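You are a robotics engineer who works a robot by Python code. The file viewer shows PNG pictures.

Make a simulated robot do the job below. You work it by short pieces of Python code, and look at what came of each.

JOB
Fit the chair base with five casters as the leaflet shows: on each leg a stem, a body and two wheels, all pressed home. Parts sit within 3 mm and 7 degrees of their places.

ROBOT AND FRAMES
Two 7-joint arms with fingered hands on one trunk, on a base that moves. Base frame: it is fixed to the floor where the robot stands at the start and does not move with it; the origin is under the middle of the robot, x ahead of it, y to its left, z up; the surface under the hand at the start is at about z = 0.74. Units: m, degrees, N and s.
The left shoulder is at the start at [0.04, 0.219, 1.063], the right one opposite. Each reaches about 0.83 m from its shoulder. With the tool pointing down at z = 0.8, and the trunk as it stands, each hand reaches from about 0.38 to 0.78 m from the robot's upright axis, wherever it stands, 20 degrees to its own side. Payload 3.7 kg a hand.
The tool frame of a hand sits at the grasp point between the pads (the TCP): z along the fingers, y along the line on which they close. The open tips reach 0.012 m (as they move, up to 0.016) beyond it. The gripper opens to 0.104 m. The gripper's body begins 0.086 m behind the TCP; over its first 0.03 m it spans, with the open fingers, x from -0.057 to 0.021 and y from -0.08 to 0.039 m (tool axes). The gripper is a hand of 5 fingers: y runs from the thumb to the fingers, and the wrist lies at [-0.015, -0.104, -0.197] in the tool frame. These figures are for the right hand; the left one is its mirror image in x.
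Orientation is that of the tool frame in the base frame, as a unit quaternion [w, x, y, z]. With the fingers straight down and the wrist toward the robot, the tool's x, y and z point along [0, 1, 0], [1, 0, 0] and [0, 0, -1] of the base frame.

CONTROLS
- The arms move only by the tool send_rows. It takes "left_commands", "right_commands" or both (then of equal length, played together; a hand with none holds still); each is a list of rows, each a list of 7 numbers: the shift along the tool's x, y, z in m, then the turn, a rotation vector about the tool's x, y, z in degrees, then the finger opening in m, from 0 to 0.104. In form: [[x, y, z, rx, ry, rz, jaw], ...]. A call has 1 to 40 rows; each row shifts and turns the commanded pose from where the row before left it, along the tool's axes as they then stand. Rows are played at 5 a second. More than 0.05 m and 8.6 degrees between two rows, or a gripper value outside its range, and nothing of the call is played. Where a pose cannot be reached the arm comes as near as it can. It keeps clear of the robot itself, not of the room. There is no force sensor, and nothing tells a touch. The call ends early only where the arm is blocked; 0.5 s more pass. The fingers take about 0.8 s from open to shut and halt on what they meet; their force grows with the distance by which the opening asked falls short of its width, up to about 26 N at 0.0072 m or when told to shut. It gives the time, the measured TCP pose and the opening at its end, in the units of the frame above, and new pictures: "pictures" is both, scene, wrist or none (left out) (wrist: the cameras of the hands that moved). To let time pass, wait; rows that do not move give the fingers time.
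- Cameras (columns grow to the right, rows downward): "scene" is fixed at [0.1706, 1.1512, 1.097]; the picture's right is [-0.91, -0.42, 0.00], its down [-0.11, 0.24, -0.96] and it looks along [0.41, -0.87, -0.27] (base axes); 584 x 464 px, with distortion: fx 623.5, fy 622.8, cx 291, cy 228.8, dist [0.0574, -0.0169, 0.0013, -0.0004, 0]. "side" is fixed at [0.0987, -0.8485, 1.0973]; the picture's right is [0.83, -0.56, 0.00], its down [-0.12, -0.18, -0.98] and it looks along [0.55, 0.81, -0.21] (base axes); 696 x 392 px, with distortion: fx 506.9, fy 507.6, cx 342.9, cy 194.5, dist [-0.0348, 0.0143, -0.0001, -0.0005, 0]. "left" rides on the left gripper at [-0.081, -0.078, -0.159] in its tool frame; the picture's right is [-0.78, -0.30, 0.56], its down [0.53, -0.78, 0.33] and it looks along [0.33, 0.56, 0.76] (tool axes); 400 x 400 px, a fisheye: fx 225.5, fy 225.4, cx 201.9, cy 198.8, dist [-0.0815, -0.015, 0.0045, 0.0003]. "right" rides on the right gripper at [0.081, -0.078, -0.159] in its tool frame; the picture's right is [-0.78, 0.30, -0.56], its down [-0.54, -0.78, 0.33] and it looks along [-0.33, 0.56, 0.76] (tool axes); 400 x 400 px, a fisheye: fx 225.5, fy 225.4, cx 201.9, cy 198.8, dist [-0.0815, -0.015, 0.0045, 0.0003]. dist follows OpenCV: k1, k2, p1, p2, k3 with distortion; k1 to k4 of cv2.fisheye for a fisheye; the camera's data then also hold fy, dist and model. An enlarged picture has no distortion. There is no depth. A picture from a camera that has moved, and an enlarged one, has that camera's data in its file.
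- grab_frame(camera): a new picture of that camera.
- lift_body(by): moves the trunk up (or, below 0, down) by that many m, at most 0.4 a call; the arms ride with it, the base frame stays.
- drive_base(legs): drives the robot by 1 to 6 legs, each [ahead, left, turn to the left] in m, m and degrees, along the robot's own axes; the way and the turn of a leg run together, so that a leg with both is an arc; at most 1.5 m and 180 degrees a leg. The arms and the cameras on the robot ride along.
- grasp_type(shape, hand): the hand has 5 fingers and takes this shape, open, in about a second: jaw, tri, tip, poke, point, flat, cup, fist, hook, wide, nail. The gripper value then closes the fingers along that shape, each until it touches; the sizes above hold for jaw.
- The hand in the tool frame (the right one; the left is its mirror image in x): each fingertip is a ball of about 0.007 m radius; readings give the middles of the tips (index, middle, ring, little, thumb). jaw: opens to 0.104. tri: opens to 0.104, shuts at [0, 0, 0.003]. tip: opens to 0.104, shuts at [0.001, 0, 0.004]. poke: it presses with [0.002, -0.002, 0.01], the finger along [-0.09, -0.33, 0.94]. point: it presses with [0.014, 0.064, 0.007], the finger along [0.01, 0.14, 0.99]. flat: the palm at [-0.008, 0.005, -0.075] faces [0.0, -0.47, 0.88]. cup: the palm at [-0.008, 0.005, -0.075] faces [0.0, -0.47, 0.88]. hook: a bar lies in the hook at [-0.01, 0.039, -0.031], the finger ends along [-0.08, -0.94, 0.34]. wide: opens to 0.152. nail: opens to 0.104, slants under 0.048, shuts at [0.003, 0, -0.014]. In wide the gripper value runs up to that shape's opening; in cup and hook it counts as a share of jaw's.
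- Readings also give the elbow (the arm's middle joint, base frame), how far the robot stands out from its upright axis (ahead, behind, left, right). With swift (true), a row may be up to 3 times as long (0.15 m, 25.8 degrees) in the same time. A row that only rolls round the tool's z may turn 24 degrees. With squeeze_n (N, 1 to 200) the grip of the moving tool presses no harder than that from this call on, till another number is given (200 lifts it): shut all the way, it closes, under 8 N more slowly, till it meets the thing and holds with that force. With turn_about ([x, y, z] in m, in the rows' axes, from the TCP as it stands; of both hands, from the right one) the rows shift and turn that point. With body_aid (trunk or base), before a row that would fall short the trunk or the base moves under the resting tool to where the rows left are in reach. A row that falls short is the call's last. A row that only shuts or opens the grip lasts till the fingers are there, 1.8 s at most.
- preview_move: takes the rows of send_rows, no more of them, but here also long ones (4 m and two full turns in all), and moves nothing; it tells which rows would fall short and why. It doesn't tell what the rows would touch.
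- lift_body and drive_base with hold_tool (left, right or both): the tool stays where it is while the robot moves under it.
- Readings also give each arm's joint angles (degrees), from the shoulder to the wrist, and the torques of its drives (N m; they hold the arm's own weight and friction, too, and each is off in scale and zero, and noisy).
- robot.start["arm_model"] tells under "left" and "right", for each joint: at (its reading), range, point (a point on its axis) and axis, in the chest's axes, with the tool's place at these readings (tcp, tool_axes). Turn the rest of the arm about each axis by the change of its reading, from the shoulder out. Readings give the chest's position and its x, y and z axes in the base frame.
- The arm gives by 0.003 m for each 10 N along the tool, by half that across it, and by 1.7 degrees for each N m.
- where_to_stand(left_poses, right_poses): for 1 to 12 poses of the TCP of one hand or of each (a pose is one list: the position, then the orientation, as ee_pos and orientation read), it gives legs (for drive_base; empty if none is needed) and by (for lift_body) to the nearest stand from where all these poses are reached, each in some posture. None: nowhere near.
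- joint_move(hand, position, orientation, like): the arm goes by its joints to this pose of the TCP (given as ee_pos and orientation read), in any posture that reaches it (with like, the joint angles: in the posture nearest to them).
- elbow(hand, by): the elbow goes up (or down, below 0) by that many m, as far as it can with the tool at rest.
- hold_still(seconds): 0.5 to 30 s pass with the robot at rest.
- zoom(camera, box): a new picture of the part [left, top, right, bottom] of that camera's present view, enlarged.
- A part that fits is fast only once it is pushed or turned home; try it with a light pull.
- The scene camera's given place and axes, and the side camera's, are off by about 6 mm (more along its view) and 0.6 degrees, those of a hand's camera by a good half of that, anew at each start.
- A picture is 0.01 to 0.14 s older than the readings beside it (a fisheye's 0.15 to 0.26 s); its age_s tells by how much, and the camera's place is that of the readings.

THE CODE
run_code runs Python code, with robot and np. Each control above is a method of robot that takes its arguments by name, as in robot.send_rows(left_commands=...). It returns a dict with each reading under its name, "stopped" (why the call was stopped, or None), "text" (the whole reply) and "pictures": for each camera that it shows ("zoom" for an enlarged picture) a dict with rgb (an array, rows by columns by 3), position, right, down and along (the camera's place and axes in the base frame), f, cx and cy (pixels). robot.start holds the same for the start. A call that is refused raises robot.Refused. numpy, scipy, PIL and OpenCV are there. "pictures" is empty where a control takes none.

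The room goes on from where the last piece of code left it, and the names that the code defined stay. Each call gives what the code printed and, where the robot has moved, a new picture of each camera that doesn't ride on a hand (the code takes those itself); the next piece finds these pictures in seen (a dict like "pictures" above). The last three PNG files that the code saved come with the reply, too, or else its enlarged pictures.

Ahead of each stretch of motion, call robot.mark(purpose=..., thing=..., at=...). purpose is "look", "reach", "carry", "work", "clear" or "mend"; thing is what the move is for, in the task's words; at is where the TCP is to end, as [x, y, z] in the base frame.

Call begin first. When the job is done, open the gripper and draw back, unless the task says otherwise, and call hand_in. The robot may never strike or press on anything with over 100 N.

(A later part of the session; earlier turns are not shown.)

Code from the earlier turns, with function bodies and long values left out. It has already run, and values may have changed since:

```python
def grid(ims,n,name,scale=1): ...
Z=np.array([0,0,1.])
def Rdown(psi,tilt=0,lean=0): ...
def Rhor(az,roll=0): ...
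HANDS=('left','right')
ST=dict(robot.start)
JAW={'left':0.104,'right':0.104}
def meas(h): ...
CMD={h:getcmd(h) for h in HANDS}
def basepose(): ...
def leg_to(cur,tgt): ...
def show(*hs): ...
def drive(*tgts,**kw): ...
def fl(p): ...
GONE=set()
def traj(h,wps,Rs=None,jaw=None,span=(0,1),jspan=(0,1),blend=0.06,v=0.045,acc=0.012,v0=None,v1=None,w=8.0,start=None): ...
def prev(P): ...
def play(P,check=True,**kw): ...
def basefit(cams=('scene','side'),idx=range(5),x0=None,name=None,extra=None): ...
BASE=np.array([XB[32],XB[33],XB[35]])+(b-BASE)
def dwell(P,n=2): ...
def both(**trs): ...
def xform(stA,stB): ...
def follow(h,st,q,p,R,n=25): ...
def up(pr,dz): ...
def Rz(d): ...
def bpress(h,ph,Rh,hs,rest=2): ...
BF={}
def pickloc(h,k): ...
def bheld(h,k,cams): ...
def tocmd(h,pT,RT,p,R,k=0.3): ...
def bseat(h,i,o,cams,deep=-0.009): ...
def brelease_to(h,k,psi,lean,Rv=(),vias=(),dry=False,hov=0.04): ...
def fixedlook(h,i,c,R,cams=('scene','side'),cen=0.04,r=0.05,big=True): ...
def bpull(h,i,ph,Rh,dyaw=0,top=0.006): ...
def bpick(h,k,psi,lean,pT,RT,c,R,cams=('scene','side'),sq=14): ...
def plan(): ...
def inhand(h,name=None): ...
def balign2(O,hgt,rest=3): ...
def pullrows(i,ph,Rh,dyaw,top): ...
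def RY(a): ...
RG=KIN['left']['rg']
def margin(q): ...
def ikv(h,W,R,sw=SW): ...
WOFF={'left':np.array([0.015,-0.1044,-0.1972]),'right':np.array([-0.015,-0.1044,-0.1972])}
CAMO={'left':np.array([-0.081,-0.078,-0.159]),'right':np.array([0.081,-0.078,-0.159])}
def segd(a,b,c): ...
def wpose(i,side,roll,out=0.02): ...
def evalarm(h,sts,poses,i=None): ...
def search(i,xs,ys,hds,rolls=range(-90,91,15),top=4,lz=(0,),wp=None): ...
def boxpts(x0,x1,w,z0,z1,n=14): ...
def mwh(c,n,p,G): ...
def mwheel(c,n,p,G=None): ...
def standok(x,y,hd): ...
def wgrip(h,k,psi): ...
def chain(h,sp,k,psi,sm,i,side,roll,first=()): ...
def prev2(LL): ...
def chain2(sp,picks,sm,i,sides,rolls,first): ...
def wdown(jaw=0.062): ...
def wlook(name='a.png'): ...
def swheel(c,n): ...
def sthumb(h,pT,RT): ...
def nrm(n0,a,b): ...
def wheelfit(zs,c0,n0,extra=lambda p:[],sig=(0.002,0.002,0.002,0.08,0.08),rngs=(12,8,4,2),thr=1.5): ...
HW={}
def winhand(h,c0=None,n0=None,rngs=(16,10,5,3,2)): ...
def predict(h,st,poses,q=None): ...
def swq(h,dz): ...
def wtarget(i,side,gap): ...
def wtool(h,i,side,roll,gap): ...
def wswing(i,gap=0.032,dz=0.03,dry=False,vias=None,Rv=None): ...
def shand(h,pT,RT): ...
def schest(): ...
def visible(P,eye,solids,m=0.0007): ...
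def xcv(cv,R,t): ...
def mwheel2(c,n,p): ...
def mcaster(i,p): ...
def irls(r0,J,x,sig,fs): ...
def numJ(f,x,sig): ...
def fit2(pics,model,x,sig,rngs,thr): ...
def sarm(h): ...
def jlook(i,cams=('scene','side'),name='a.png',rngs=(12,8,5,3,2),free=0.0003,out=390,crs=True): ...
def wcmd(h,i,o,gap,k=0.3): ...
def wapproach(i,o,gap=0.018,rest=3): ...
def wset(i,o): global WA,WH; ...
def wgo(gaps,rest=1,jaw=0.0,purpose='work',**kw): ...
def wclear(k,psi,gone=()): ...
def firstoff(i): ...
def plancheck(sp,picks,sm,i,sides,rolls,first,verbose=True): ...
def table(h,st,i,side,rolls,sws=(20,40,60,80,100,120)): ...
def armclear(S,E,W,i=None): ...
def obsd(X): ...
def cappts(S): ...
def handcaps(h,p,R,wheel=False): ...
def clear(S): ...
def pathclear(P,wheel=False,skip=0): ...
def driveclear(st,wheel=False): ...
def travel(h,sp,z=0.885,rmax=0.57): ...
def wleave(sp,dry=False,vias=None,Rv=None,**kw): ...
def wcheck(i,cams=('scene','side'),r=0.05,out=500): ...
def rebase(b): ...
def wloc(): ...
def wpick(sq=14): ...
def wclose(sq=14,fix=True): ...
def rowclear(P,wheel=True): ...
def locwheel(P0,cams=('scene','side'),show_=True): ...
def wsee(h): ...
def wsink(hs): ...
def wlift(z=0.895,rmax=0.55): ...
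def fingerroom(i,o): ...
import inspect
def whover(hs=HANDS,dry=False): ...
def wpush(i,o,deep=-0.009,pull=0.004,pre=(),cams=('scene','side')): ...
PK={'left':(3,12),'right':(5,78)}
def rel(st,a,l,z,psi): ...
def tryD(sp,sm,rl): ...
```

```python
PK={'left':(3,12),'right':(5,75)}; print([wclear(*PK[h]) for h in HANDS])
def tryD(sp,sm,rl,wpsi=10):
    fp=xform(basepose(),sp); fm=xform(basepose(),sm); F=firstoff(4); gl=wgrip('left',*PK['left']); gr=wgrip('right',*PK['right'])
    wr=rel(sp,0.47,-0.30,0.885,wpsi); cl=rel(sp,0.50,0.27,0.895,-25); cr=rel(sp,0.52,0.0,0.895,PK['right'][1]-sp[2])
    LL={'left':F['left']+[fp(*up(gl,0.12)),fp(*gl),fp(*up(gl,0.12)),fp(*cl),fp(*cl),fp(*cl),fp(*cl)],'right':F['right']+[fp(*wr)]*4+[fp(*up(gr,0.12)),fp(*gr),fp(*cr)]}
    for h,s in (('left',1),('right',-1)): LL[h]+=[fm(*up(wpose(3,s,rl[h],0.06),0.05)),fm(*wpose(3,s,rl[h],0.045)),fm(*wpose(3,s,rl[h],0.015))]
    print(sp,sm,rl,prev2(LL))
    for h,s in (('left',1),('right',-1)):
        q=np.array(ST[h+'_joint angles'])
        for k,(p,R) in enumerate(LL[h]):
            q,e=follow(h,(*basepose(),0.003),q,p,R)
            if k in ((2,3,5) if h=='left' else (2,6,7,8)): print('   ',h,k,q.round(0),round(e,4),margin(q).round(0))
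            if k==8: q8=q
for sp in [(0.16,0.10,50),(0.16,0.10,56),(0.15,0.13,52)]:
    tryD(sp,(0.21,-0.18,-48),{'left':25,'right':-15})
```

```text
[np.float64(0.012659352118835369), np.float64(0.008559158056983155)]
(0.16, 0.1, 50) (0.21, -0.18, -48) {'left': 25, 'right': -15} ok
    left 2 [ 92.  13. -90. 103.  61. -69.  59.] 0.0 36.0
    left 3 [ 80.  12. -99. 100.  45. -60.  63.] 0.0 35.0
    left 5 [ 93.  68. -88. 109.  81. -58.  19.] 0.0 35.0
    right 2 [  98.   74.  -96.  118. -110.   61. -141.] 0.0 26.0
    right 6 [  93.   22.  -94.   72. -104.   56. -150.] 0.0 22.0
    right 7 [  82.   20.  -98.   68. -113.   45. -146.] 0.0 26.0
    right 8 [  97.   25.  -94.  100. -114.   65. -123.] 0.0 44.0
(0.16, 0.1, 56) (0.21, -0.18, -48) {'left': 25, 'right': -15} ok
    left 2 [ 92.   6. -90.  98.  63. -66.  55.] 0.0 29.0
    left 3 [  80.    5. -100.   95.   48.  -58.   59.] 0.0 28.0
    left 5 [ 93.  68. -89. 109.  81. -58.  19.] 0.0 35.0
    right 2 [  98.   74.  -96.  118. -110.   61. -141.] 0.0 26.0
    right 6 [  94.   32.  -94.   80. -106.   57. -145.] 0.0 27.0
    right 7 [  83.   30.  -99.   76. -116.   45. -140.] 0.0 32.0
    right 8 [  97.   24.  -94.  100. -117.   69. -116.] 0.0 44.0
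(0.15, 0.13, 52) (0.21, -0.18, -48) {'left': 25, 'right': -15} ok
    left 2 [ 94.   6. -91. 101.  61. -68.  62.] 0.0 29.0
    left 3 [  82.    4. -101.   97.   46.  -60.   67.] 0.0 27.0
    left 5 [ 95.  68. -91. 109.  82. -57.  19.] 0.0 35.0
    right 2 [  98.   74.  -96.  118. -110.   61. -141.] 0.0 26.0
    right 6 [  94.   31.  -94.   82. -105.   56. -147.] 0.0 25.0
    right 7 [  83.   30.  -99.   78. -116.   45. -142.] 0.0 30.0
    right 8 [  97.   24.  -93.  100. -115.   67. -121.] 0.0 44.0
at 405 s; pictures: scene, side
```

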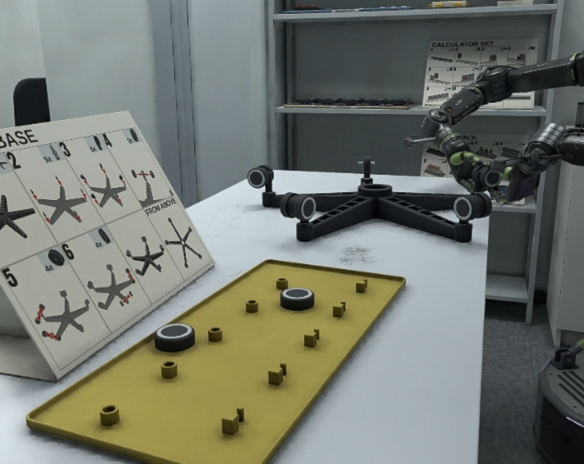

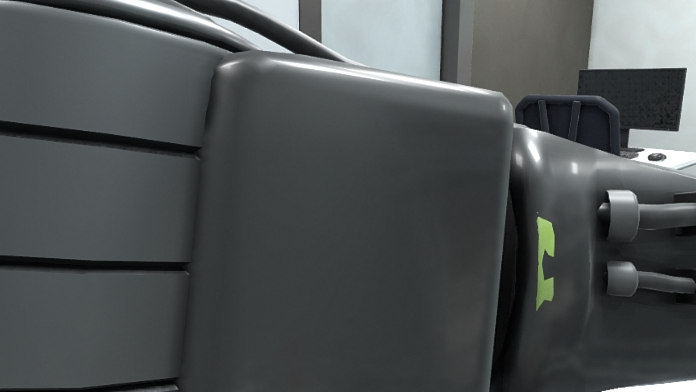

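```python
SP=(0.16,0.10,50); PK={'left':(3,12),'right':(5,76)}
_travel=travel; TRV={'right':rel(SP,0.42,-0.31,0.89,14)}
def travel(h,sp,**kw): return TRV[h] if h in TRV else _travel(h,sp,**kw)
P=wleave(SP,dry=True); rowclear(P,False)
for h in HANDS: print(h,[np.round(p,3).tolist() for p,R,j in P[h]][::2])
def handgap(P):
    out=[]
    for (p,R,_),(p2,R2,_) in zip(P['left'],P['right']):
        X,r=cappts(handcaps('left',p,R,True)); Y,s=cappts(handcaps('right',p2,R2,True)); out.append(int(1000*(np.linalg.norm(X[:,None]-Y[None],axis=2)-r[:,None]-s[None]).min()))
    print('hand to hand',out)
handgap(P)
```

```text
25 ['every row is in reach']
left leaflet/caster/leg/table mm [597.  23.  57.  56.]
right leaflet/caster/leg/table mm [747.  29.  71.  61.]
{'left': [-8, -8, -1, 16, 21, 22, 23, 24, 25, 27, 29, 31, 31, 31, 29, 27, 27, 29, 30, 32, 33, 35, 36, 36, 36], 'right': [-7, -7, 2, 15, 25, 28, 32, 41, 52, 62, 71, 80, 89, 97, 105, 113, 120, 128, 136, 144, 152, 161, 172, 178, 180]}
left [[0.353, -0.362, 0.813], [0.345, -0.354, 0.813], [0.329, -0.336, 0.841], [0.328, -0.334, 0.859], [0.327, -0.333, 0.873], [0.327, -0.333, 0.886], [0.333, -0.339, 0.894], [0.341, -0.348, 0.895], [0.348, -0.357, 0.893], [0.357, -0.366, 0.892], [0.365, -0.376, 0.89], [0.376, -0.387, 0.888], [0.388, -0.401, 0.885]]
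right [[0.387, -0.401, 0.813], [0.393, -0.409, 0.813], [0.41, -0.428, 0.844], [0.413, -0.432, 0.878], [0.419, -0.444, 0.895], [0.427, -0.462, 0.896], [0.434, -0.478, 0.896], [0.442, -0.494, 0.895], [0.449, -0.511, 0.894], [0.456, -0.528, 0.893], [0.465, -0.546, 0.892], [0.475, -0.568, 0.891], [0.484, -0.589, 0.89]]
hand to hand [25, 25, 46, 82, 95, 96, 97, 101, 108, 115, 120, 124, 126, 127, 128, 129, 131, 124, 110, 100, 94, 91, 93, 100, 102]
at 405 s; pictures: scene, side
```

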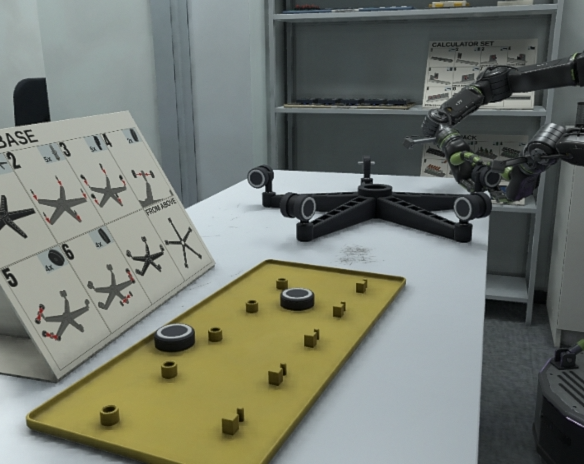

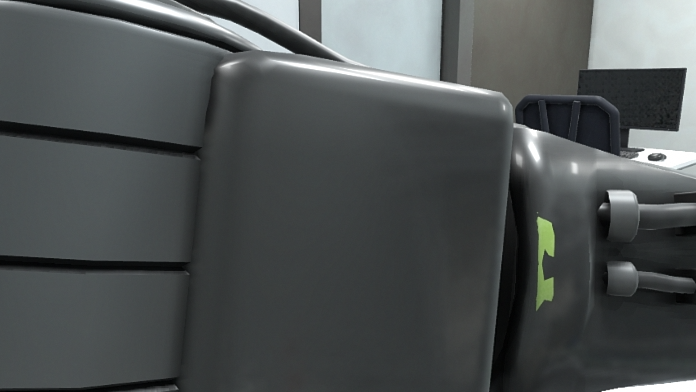

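```python
wleave(SP)
ims=wcheck(4,cams=('scene',))
if ims: grid(ims,2,'a.png')
driveclear(SP)
print(leg_to(basepose(),np.array(SP)))
```

```text
NOTE ["left joints allow a turn about the tool's z of: [360.0, -90.0]", "right joints allow a turn about the tool's z of: [70.0, -90.0]"]
NOTE ["left joints allow a turn about the tool's z of: [140.0, -110.0]", "right joints allow a turn about the tool's z of: [330.0, -10.0]"]
left p [ 0.3882 -0.4024  0.8849] p-cmd mm [-0.2 -1.  -0.1] rot [-0.16  0.17  0.09] gap 0.0618 q [91.4, 12.5, -88.7, 103.2, 61.2, -69.7, 58.2] elb [0.1119, -0.1413, 1.0781]
right p [ 0.4845 -0.5881  0.8904] p-cmd mm [0.5 1.2 0.4] rot [-0.04 -0.11 -0.05] gap 0.0607 q [95.4, 83.6, -91.4, 126.2, -106.7, 60.8, -146.7] elb [0.331, -0.9526, 1.0751]
t 411.8 base [-0.0363 -0.562  33.1291] [-0.0399, -0.561, 33.3] chest z 1.0672 out [0.509, 0.396, 0.316, 0.601]
leg E gaps 0.35 0.66 sd [0.77 0.64] off [-0.01 -0.04  0.03 -0.07] tilt [-0.1  0.5 -0.4  0.2] shift [-0.67  0.05 -0.11] 384 397 0.16 ['scene']
left drive: leaflet/caster/leg/table mm [191.  34.  85. 132.] end [ 0.16   0.1   49.999]
right drive: leaflet/caster/leg/table mm [ 98.  38.  77. 138.] end [ 0.16   0.1   49.999]
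[0.5882, 0.3664, 16.87]
at 412 s; pictures: scene, side, a.png
```

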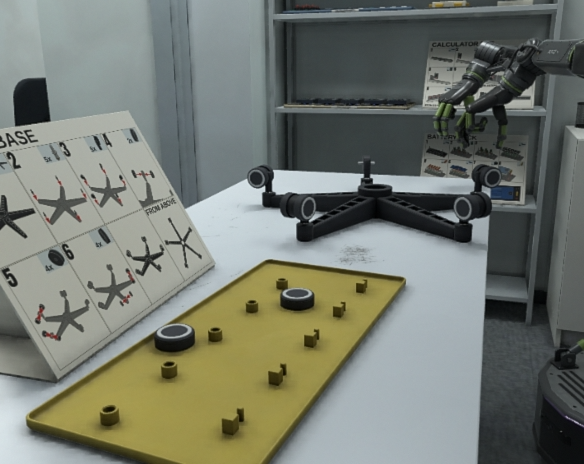

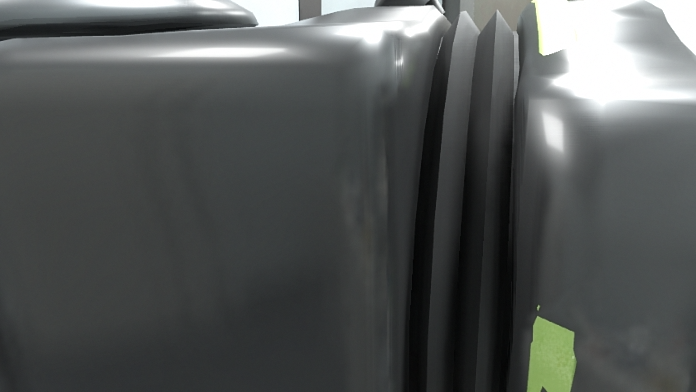

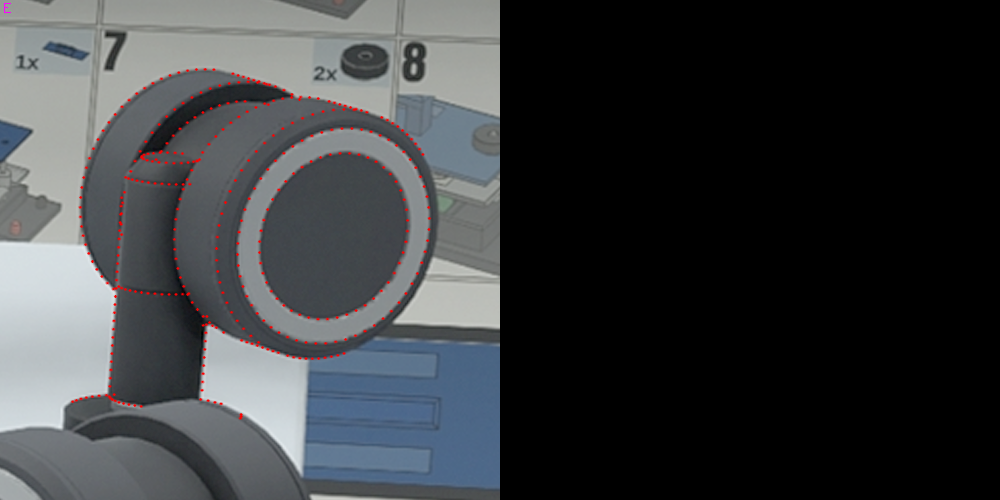

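```python
robot.mark(purpose='reach',thing='wheel',at=fl(wgrip('left',*PK['left'])[0]))
r=drive(SP); print(r['stopped']); show()
ok,im=wsee('left'); grid([im],1,'a.png')
b=basefit(); rebase(b)
P=whover(('left',),dry=True); P['right']=[(*CMD['right'],JAW['right'])]*len(P['left']); handgap(P)
```

```text
None
left p [0.5205 0.3839 0.8845] p-cmd mm [ 0.2  0.1 -0.6] rot [-0.08  0.02  0.13] gap 0.0618 q [91.4, 12.4, -88.7, 103.1, 61.3, -69.8, 58.1] elb [0.1798, 0.5509, 1.0774]
right p [0.668  0.2335 0.89  ] p-cmd mm [ 1.2 -0.5 -0.4] rot [-0.08  0.06 -0.04] gap 0.0607 q [95.5, 83.6, -91.4, 126.1, -106.6, 60.9, -146.6] elb [0.6243, -0.1606, 1.0722]
t 416.0 base [ 0.1586  0.1069 49.9692] [0.157, 0.1059, 49.8] chest z 1.0677 out [0.509, 0.396, 0.316, 0.6]
no landmarks
left wheel 3 seen [ 0.7  1.  -0. ] 107 120 0.43 0.88 hand off [ -0.    9.3 124.7]
base moved mm/deg [-0.24 -0.01] -0.068 n 530 760 0.38
['every row is in reach']
left leaflet/caster/leg/table mm [142. 256. 299.  36.]
hand to hand [100, 100, 107, 117, 124, 127, 127, 127, 127]
at 416 s; pictures: scene, side, a.png
```

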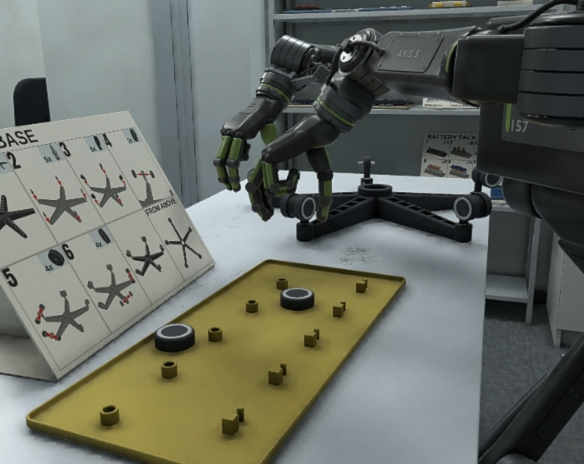

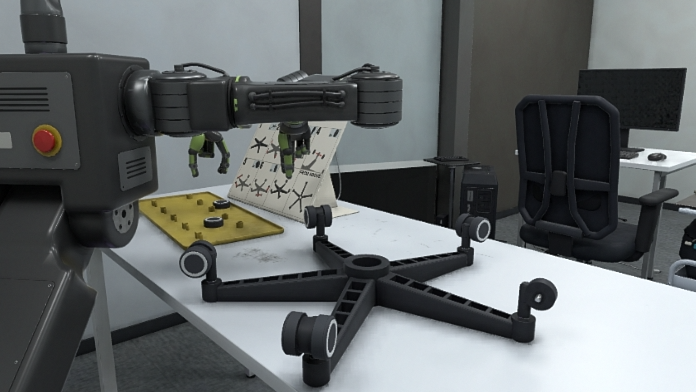

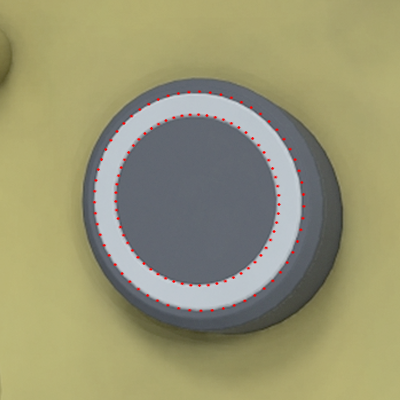

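```python
ok=whover(('left',)); print(ok)
```

```text
['every row is in reach']
left leaflet/caster/leg/table mm [142. 256. 299.  36.]
NOTE ["left joints allow a turn about the tool's z of: [130.0, -110.0]"]
left p [0.5195 0.3763 0.7869] p-cmd mm [-1.6  0.7 -1. ] rot [-0.12  0.1   0.3 ] gap 0.0617 q [81.5, 11.3, -96.5, 101.7, 47.4, -63.7, 63.0] elb [0.1813, 0.5469, 1.0175]
right p [0.6669 0.2333 0.8911] p-cmd mm [ 0.1 -0.7  0.7] rot [ 0.06  0.15 -0.04] gap 0.0607 q [95.4, 83.7, -91.4, 126.2, -106.7, 60.8, -146.6] elb [0.6243, -0.1606, 1.0722]
t 417.9 base [ 0.1575  0.1074 49.9611] [0.157, 0.106, 49.8] chest z 1.0671 out [0.503, 0.396, 0.313, 0.601]
no landmarks
left wheel 3 seen [-0.1 -2.2  0. ] 120 120 0.4 0.94 hand off [-0.6 -0.6 26.5]
[np.True_]
at 418 s; pictures: scene, side, a.png
```

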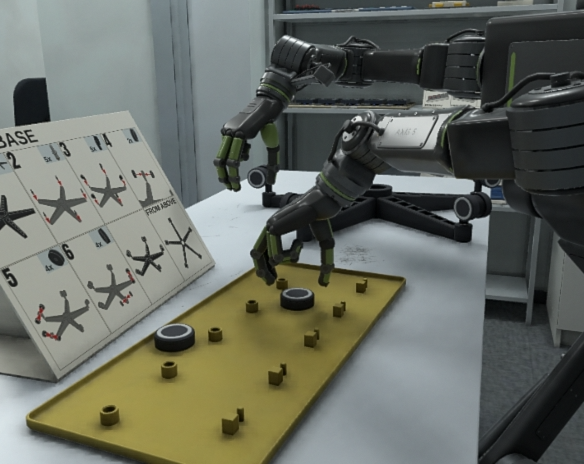

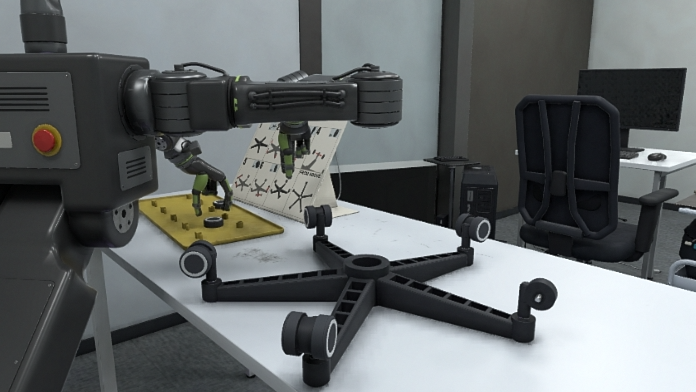

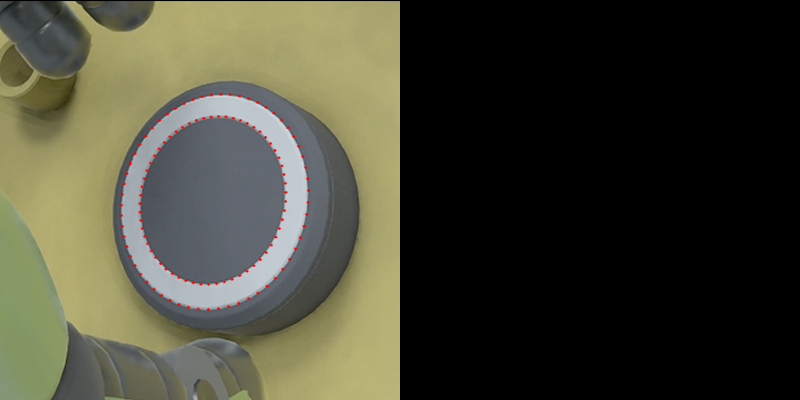

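```python
wsink(('left',))
ok,im=wsee('left')
im2=winhand('left',np.array([-0.0015,0,-0.006]),-Z)
grid([im,im2],2,'a.png'); print(ST['left_fingertips'])
```

```text
NOTE ["left joints allow a turn about the tool's z of: [130.0, -110.0]"]
left p [0.5216 0.3731 0.7601] p-cmd mm [ 0.3 -1.1 -0.4] rot [-0.28  0.31 -0.03] gap 0.0617 q [78.4, 10.6, -98.0, 99.8, 44.1, -61.8, 63.1] elb [0.1842, 0.5417, 1.0063]
right p [0.667  0.2333 0.8911] p-cmd mm [ 0.2 -0.7  0.7] rot [ 0.06  0.15 -0.04] gap 0.0607 q [95.4, 83.6, -91.4, 126.2, -106.7, 60.8, -146.6] elb [0.6243, -0.1606, 1.0722]
t 419.2 base [ 0.1575  0.1074 49.9611] [0.157, 0.106, 49.8] chest z 1.0671 out [0.502, 0.396, 0.31, 0.601]
no landmarks
left wheel 3 seen [ 0.1 -1.5  0. ] 110 120 0.51 0.86 hand off [ 0.5 -1.1 -0.9]
left wheel in hand [ 0.25 -0.38 -4.09] normal [ 0.002 -0.001 -1.   ] 181 182 0.18 sd [0.07 0.1  0.19 0.21 0.19] [[-0.009, 0.0381, 0.0039], [0.0094, 0.0371, 0.0037], [-0.0007, -0.0383, 0.0026]]
[[-0.009, 0.0381, 0.0039], [0.0094, 0.0371, 0.0037], [0.024, -0.0074, -0.0546], [0.0355, -0.0083, -0.0616], [-0.0007, -0.0383, 0.0026]]
at 419 s; pictures: scene, side, a.png
```

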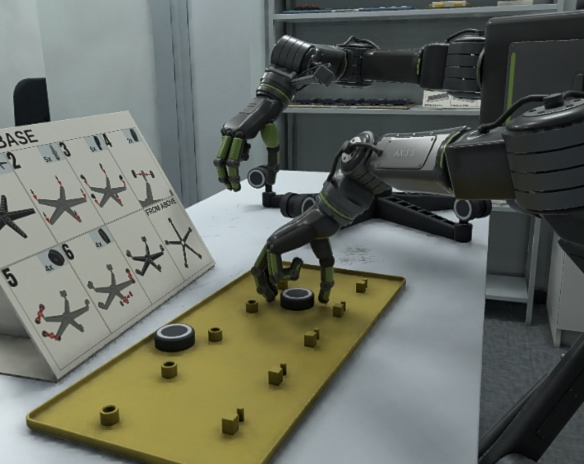

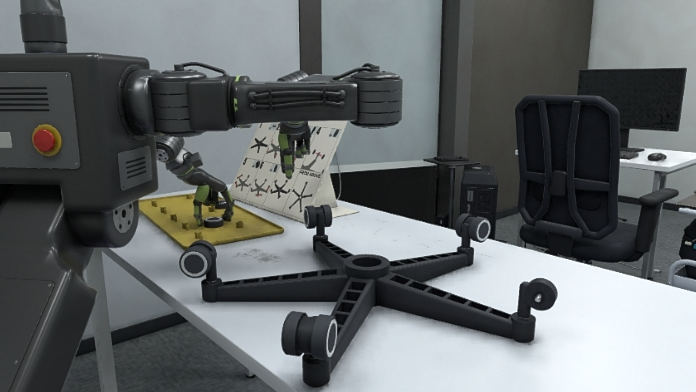

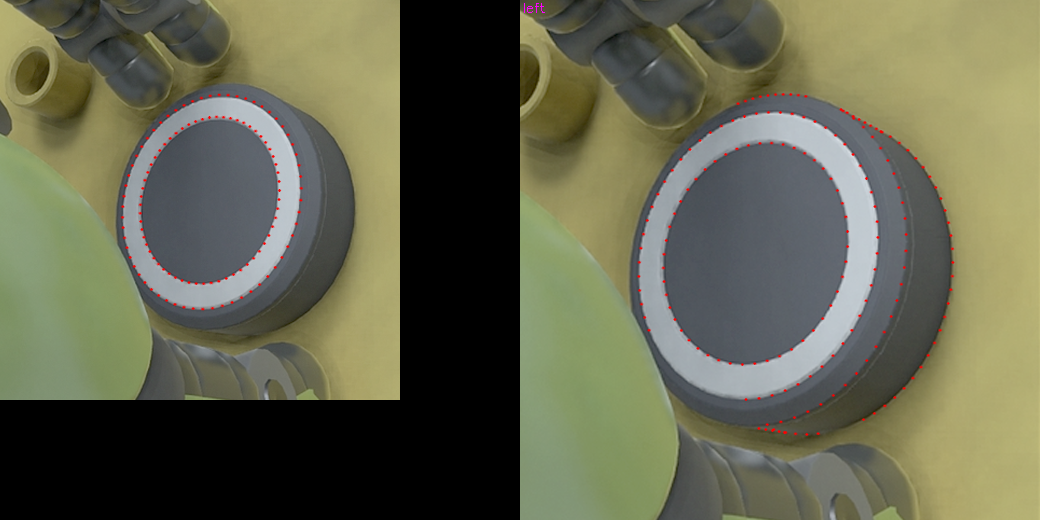

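```python
h='left'; p,R=CMD[h]; p=p-Z*0.002
robot.mark(purpose='reach',thing='wheel',at=fl(p))
play({h:[(p,R,0.062),(p,R,0.0),(p,R,0.0)]},check=False,squeeze_n=14); show(); GONE.add(('w',3))
grid([winhand(h,np.array([-0.0005,0,-0.006]),-Z)],1,'a.png')
# plan: left lifts and moves aside to its carry pose, right goes to the last wheel
bp=tuple(basepose()); pl,Rl=rel(bp,0.50,0.25,0.897,-36); p0=CMD['left'][0]
pg,Rg=wgrip('right',*PK['right'])
T={'left':(0,traj('left',[p0+Z*0.085,pl],Rl,blend=0.06,acc=0.01,v0=0.004)),'right':(4,traj('right',[np.r_[0.625,0.40,0.885],pg+Z*0.10,pg+Z*0.06],Rg,0.062,span=(0,0.7),blend=0.05,acc=0.01))}
P=dwell(both(**T),3); print(len(P['left']),prev(P)); pathclear(P); handgap(P)
for h in HANDS: print(h,[np.round(p,3).tolist() for p,R,j in P[h]])
```

```text
NOTE ["left joints allow a turn about the tool's z of: [130.0, -110.0]"]
left p [0.5203 0.374  0.7575] p-cmd mm [-1.  -0.2 -1. ] rot [-0.28  0.31 -0.03] gap 0.0419 q [78.2, 10.6, -98.1, 99.7, 43.9, -61.6, 63.0] elb [0.1835, 0.5432, 1.003]
right p [0.667  0.2333 0.8911] p-cmd mm [ 0.2 -0.7  0.7] rot [ 0.06  0.15 -0.04] gap 0.0607 q [95.4, 83.6, -91.4, 126.2, -106.7, 60.8, -146.6] elb [0.6243, -0.1606, 1.0722]
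t 420.9 base [ 0.1575  0.1074 49.9611] [0.157, 0.106, 49.8] chest z 1.0671 out [0.497, 0.396, 0.31, 0.601]
left wheel in hand [ 0.15 -2.14 -6.47] normal [ 0.011 -0.01  -1.   ] 153 153 0.19 sd [0.1  0.13 0.25 0.28 0.19] [[-0.0089, 0.0273, 0.0042], [0.0096, 0.0273, 0.0043], [-0.0007, -0.0311, 0.0022]]
19 ['every row is in reach']
left leaflet/caster/leg/table mm [145. 247. 296.  13.]
right leaflet/caster/leg/table mm [ 81. 101. 163.  67.]
hand to hand [131, 128, 124, 119, 129, 148, 163, 173, 181, 192, 194, 193, 191, 194, 202, 207, 207, 207, 207]
left [[0.521, 0.374, 0.765], [0.521, 0.374, 0.779], [0.52, 0.375, 0.8], [0.514, 0.383, 0.826], [0.497, 0.403, 0.847], [0.473, 0.431, 0.854], [0.45, 0.459, 0.86], [0.426, 0.488, 0.865], [0.402, 0.516, 0.871], [0.378, 0.544, 0.876], [0.354, 0.573, 0.882], [0.332, 0.599, 0.887], [0.314, 0.62, 0.891], [0.301, 0.635, 0.894], [0.292, 0.646, 0.896], [0.288, 0.651, 0.897], [0.288, 0.651, 0.897], [0.288, 0.651, 0.897], [0.288, 0.651, 0.897]]
right [[0.667, 0.234, 0.89], [0.667, 0.234, 0.89], [0.667, 0.234, 0.89], [0.667, 0.234, 0.89], [0.664, 0.243, 0.89], [0.66, 0.261, 0.89], [0.653, 0.288, 0.889], [0.644, 0.324, 0.887], [0.634, 0.366, 0.886], [0.625, 0.408, 0.883], [0.619, 0.45, 0.877], [0.615, 0.492, 0.87], [0.611, 0.527, 0.861], [0.608, 0.547, 0.845], [0.608, 0.552, 0.828], [0.608, 0.552, 0.82], [0.608, 0.552, 0.82], [0.608, 0.552, 0.82], [0.608, 0.552, 0.82]]
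at 421 s; pictures: scene, side, a.png
```

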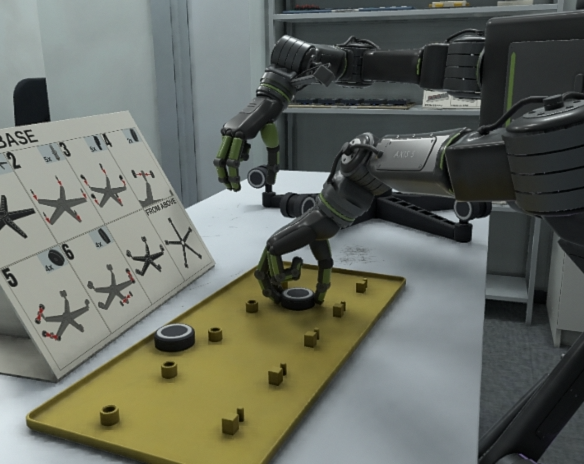

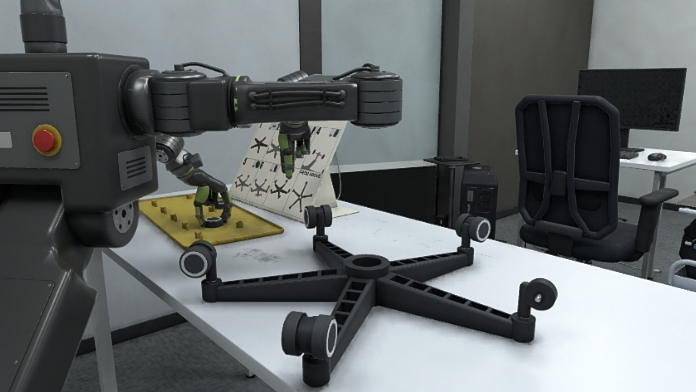

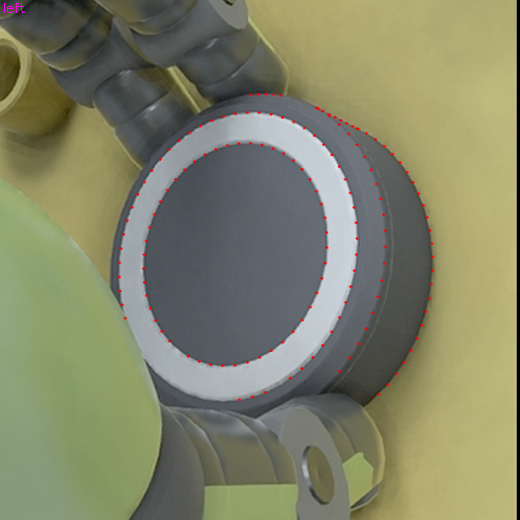

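```python
T={'left':(0,traj('left',[p0+Z*0.085,pl],Rl,blend=0.06,acc=0.01,v0=0.004)),'right':(3,traj('right',[np.r_[0.625,0.40,0.885],pg+Z*0.10,pg+Z*0.030],Rg,0.062,span=(0,0.7),blend=0.05,acc=0.01))}
P=dwell(both(**T),3); print(len(P['left']),prev(P)); pathclear(P); handgap(P)
robot.mark(purpose='reach',thing='wheel',at=fl(pg)); play(P); show()
ok,im=wsee('right'); im2=winhand('left'); im3=winhand('right',np.array([-0.001,0,0.024]),-Z)
grid([im,im2,im3],3,'a.png')
```

```text
19 ['every row is in reach']
left leaflet/caster/leg/table mm [145. 247. 296.  13.]
right leaflet/caster/leg/table mm [ 65. 101. 163.  37.]
hand to hand [131, 128, 124, 113, 117, 131, 142, 151, 162, 166, 168, 169, 175, 187, 199, 205, 205, 205, 205]
NOTE ["left joints allow a turn about the tool's z of: [160.0, -170.0]", "right joints allow a turn about the tool's z of: [100.0, -10.0]"]
left p [0.2902 0.6493 0.8991] p-cmd mm [ 2.4 -1.7  2.1] rot [0.14 0.18 0.01] gap 0.041 q [90.9, 65.0, -85.9, 107.0, 87.1, -57.9, 7.3] elb [-0.0996, 0.577, 1.0725]
right p [0.6086 0.552  0.7913] p-cmd mm [0.9 0.  1.5] rot [ 0.01  0.11 -0.25] gap 0.0607 q [83.4, 23.6, -94.4, 72.5, -112.5, 48.3, -148.1] elb [0.6237, 0.1545, 1.0319]
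t 425.6 base [ 0.1564  0.1097 49.9611] [0.157, 0.106, 49.8] chest z 1.0697 out [0.7, 0.394, 0.567, 0.396]
no landmarks
right wheel 5 seen [-2.3  0.8 -0. ] 98 120 0.41 0.87 hand off [-2.6  2.4 29.3]
left wheel in hand [ 0.52 -1.95 -6.21] normal [ 0.024 -0.011 -1.   ] 152 155 0.17 sd [0.1  0.13 0.25 0.28 0.19] [[-0.009, 0.0259, 0.0045], [0.0093, 0.0259, 0.0034], [-0.0009, -0.0322, 0.0027]]
right wheel in hand [-2.77 -0.55 26.19] normal [-0.002  0.004 -1.   ] 191 193 0.21 sd [0.1  0.07 0.21 0.21 0.25] [[0.0093, 0.0368, 0.0039], [-0.0092, 0.0379, 0.0035], [-0.0002, -0.0382, 0.0037]]
at 426 s; pictures: scene, side, a.png
```

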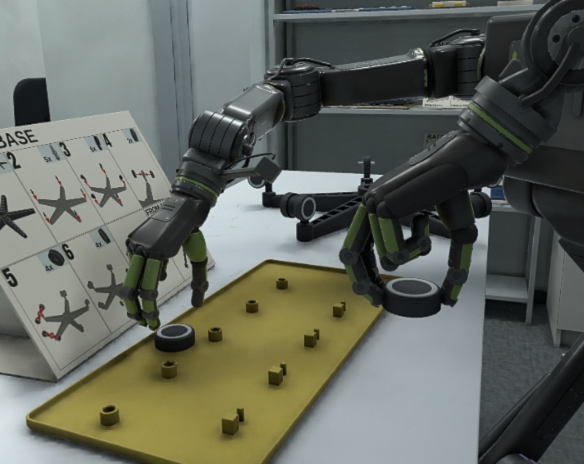

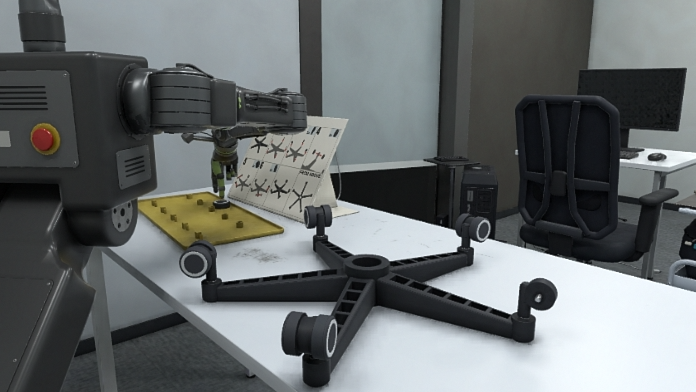

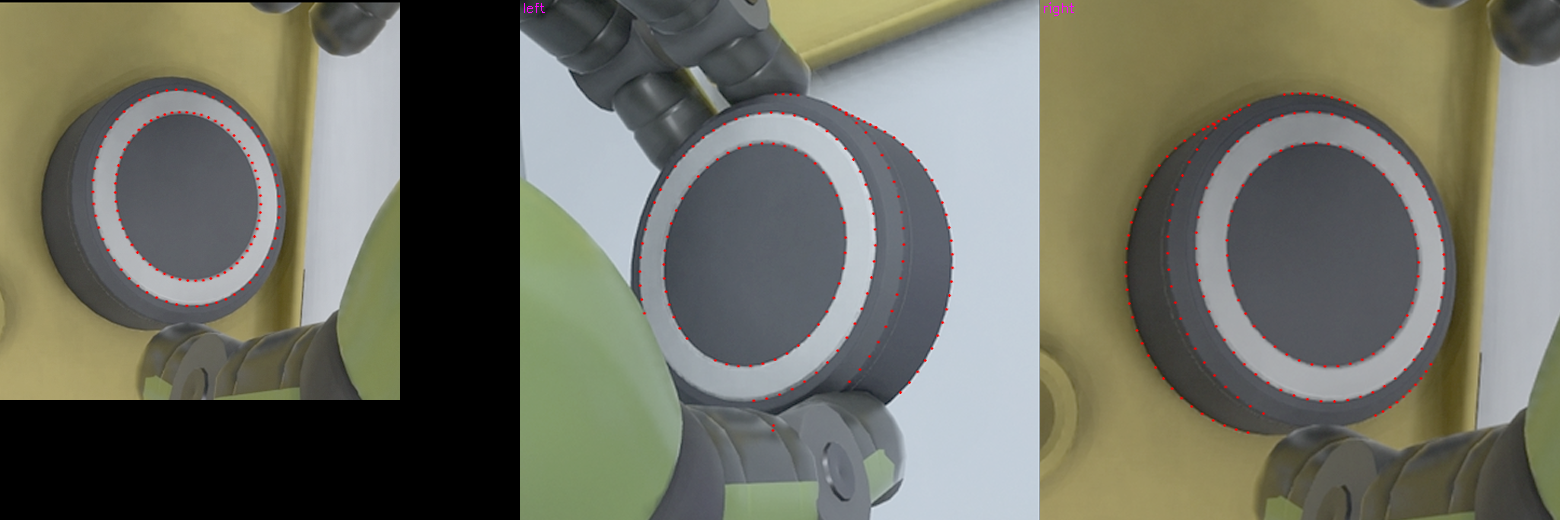

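```python
h='right'; p0,R=CMD[h]; d=R@(HW[h][0]-np.array([-0.0005,-0.0005,-0.0060]))
P={h:[(np.r_[(p0+d*a)[:2],p0[2]+d[2]*b_],R,0.062) for a,b_ in ((0.7,0.25),(1,0.6),(1,0.88),(1,1))]}
robot.mark(purpose='reach',thing='wheel',at=fl(p0+d)); play(dwell(P,2)); show()
grid([winhand(h,np.array([-0.0005,0,-0.006]),-Z)],1,'a.png')
```

```text
NOTE ["right joints allow a turn about the tool's z of: [100.0, -10.0]"]
left p [0.2895 0.6504 0.8975] p-cmd mm [ 1.7 -0.6  0.5] rot [0.14 0.18 0.01] gap 0.0408 q [91.5, 64.9, -85.3, 106.9, 87.8, -58.9, 7.2] elb [-0.0997, 0.5748, 1.0682]
right p [0.6109 0.5511 0.7581] p-cmd mm [ 1.  -0.3  0.4] rot [ 0.01  0.11 -0.25] gap 0.0607 q [80.9, 23.1, -95.1, 70.7, -114.0, 45.7, -148.3] elb [0.6226, 0.1556, 1.0124]
t 426.9 base [ 0.1569  0.1099 49.9611] [0.157, 0.106, 49.8] chest z 1.0615 out [0.7, 0.398, 0.567, 0.394]
right wheel in hand [ 0.52  0.13 -7.61] normal [-0.001  0.004 -1.   ] 184 185 0.22 sd [0.1  0.07 0.19 0.2  0.2 ] [[0.0093, 0.0368, 0.0039], [-0.0092, 0.0379, 0.0035], [-0.0002, -0.0382, 0.0037]]
at 427 s; pictures: scene, side, a.png
```

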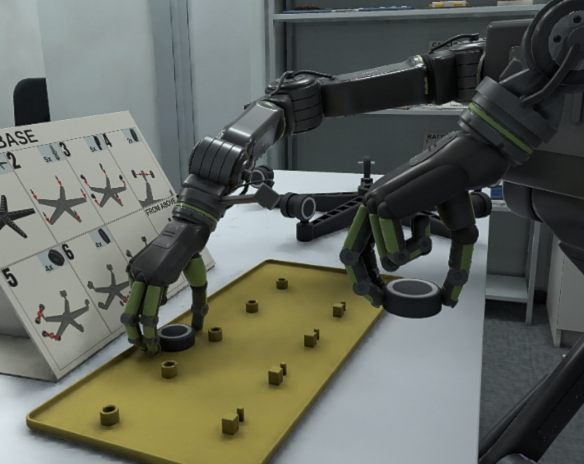

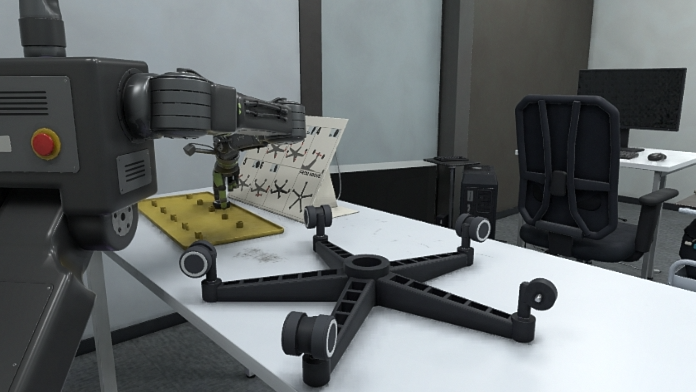

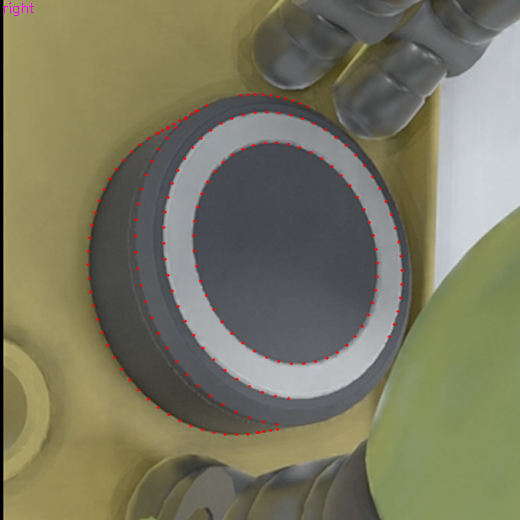

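```python
h='right'; p,R=CMD[h]; p=p+Z*0.0013+R@np.array([0.0007,0,0])
robot.mark(purpose='reach',thing='wheel',at=fl(p))
play({h:[(p,R,0.062),(p,R,0.0),(p,R,0.0)]},check=False,squeeze_n=14); show(); GONE.add(('w',5))
grid([winhand(h,np.array([-0.0005,0,-0.006]),-Z)],1,'a.png')
SD={'left':1,'right':-1}; RL={'left':25,'right':-15}; SM=(0.21,-0.18,-48)
for g in HANDS:
    pt,Rt=wtool(g,3,SD[g],RL[g],0.028); print(g,'target rel',(Rz(-SM[2])@(pt-np.r_[SM[:2],0])).round(3),(Rz(-SM[2])@Rt).round(2))
print(BASE)
```

```text
NOTE ["right joints allow a turn about the tool's z of: [100.0, -10.0]"]
left p [0.2895 0.6504 0.8975] p-cmd mm [ 1.7 -0.6  0.5] rot [0.14 0.18 0.01] gap 0.0402 q [91.5, 64.9, -85.3, 106.9, 87.8, -58.9, 7.2] elb [-0.0997, 0.5748, 1.0682]
right p [0.6097 0.5503 0.7585] p-cmd mm [ 0.5 -1.2 -0.5] rot [ 0.01  0.11 -0.25] gap 0.0405 q [81.1, 23.2, -95.1, 71.0, -114.1, 45.9, -148.0] elb [0.6226, 0.1556, 1.0124]
t 428.8 base [ 0.1568  0.1099 49.9611] [0.157, 0.106, 49.8] chest z 1.0615 out [0.694, 0.398, 0.567, 0.394]
right wheel in hand [-0.41 -0.79 -6.36] normal [-0.    -0.004 -1.   ] 154 159 0.22 sd [0.14 0.11 0.26 0.2  0.29] [[0.0089, 0.0277, 0.0045], [-0.0081, 0.027, 0.0035], [-0.0009, -0.0299, 0.0035]]
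left target rel [0.544 0.216 0.815] [[-0.86  0.4  -0.32]
 [ 0.29 -0.14 -0.95]
 [-0.42 -0.91  0.01]]
right target rel [0.515 0.126 0.817] [[ 0.92  0.25  0.3 ]
 [-0.29 -0.08  0.95]
 [ 0.26 -0.97 -0.  ]]
[ 0.5843 -0.1974  2.5836]
at 429 s; pictures: scene, side, a.png
```

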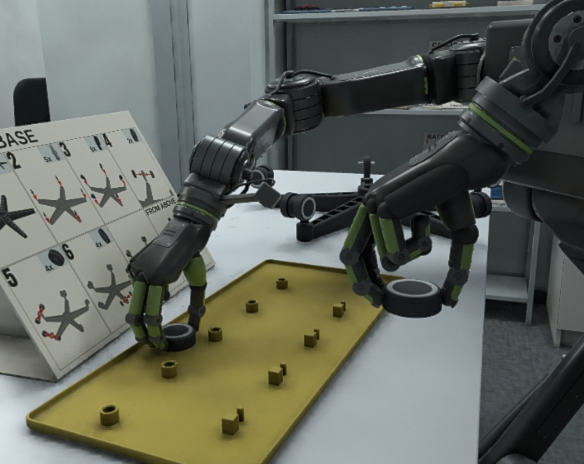

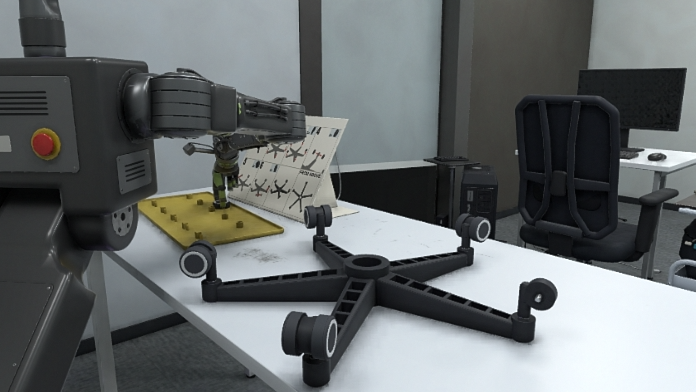

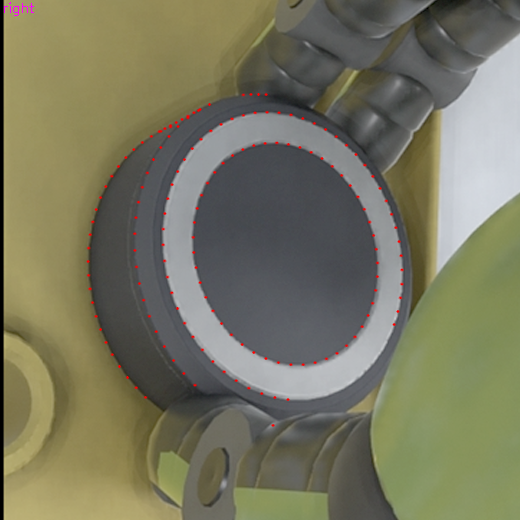

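```python
bp=tuple(basepose()); pr,Rr=rel(bp,0.51,0.0,0.897,30); p0=CMD['right'][0]
P=dwell(both(right=(0,traj('right',[p0+Z*0.08,pr],Rr,acc=0.01,v0=0.004,blend=0.05))),1); print(prev(P)); pathclear(P)
handgap({'right':P['right'],'left':[(*CMD['left'],0)]*len(P['right'])})
robot.mark(purpose='carry',thing='wheel',at=fl(wtool('right',3,-1,-15,0.028)[0])); play(P); show()
def drivesim(tg):
    cur=basepose(); X={}
    for h in HANDS:
        Y,r=cappts(handcaps(h,*meas(h),True)+[(k,a_,b_,r_+0.018) for k,a_,b_,r_ in sarm(h)[:2]]); X[h]=((Y-np.r_[cur[:2],0])@Rz(cur[2]),r)
    pos=cur.copy(); m={h:np.ones(4) for h in HANDS}; ed=ca=1
    for st in tg:
        a,l,t=leg_to(pos,np.array(st,float)); N=30; print('leg',a,l,t)
        for k in range(N):
            pos[:2]+=Rz(pos[2]+t/N/2)[:2,:2]@[a/N,l/N]; pos[2]+=t/N
            for h in HANDS: m[h]=np.minimum(m[h],(obsd(X[h][0]@Rz(pos[2]).T+np.r_[pos[:2],0])-X[h][1][:,None]).min(0))
            ed=min(ed,(0.305-0.117*pos[1]-pos[0])*0.993); ca=min(ca,min(np.linalg.norm(BF[j][0][:2]-pos[:2]) for j in range(5)))
    print({h:(1000*m[h]).round(0) for h in HANDS},'edge',round(ed,3),'caster centre',round(ca,3),pos.round(3))
drivesim([(0.11,-0.07,-48),SM])
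grid([winhand(h) for h in HANDS],2,'a.png')
```

```text
['every row is in reach']
right leaflet/caster/leg/table mm [ 53. 328. 381.  14.]
hand to hand [209, 208, 209, 206, 197, 185, 169, 160, 155, 155]
NOTE ["right joints allow a turn about the tool's z of: [150.0, -20.0]"]
left p [0.2896 0.6504 0.8974] p-cmd mm [ 1.8 -0.6  0.4] rot [0.14 0.18 0.01] gap 0.0401 q [91.5, 64.9, -85.4, 106.8, 87.8, -58.9, 7.2] elb [-0.0997, 0.5748, 1.0682]
right p [0.4847 0.5004 0.8975] p-cmd mm [-0.2  0.   0.5] rot [-0.34  0.03 -0.17] gap 0.0406 q [95.6, 26.7, -90.7, 101.8, -112.5, 65.8, -128.8] elb [0.6334, 0.1433, 1.0923]
t 431.1 base [ 0.1566  0.1098 49.9611] [0.157, 0.106, 49.8] chest z 1.0615 out [0.573, 0.398, 0.567, 0.4]
leg -0.0563 -0.2028 -97.96
leg 0.1486 0.0007 -0.0
{'left': array([ 90.,  44.,  83., 142.]), 'right': array([111.,  43.,  81., 142.])} edge 0.115 caster centre 0.18 [  0.21   -0.18  -47.999]
left wheel in hand [ 0.43 -1.69 -6.19] normal [ 0.004  0.002 -1.   ] 151 154 0.18 sd [0.1  0.13 0.25 0.28 0.19] [[-0.009, 0.0259, 0.0045], [0.0093, 0.0259, 0.0034], [-0.0012, -0.0312, 0.0019]]
right wheel in hand [-0.35 -0.85 -6.25] normal [ 0.01  -0.004 -1.   ] 147 158 0.22 sd [0.14 0.11 0.28 0.22 0.31] [[0.0089, 0.0275, 0.0037], [-0.0081, 0.027, 0.0035], [-0.0009, -0.0299, 0.0035]]
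at 431 s; pictures: scene, side, a.png
```

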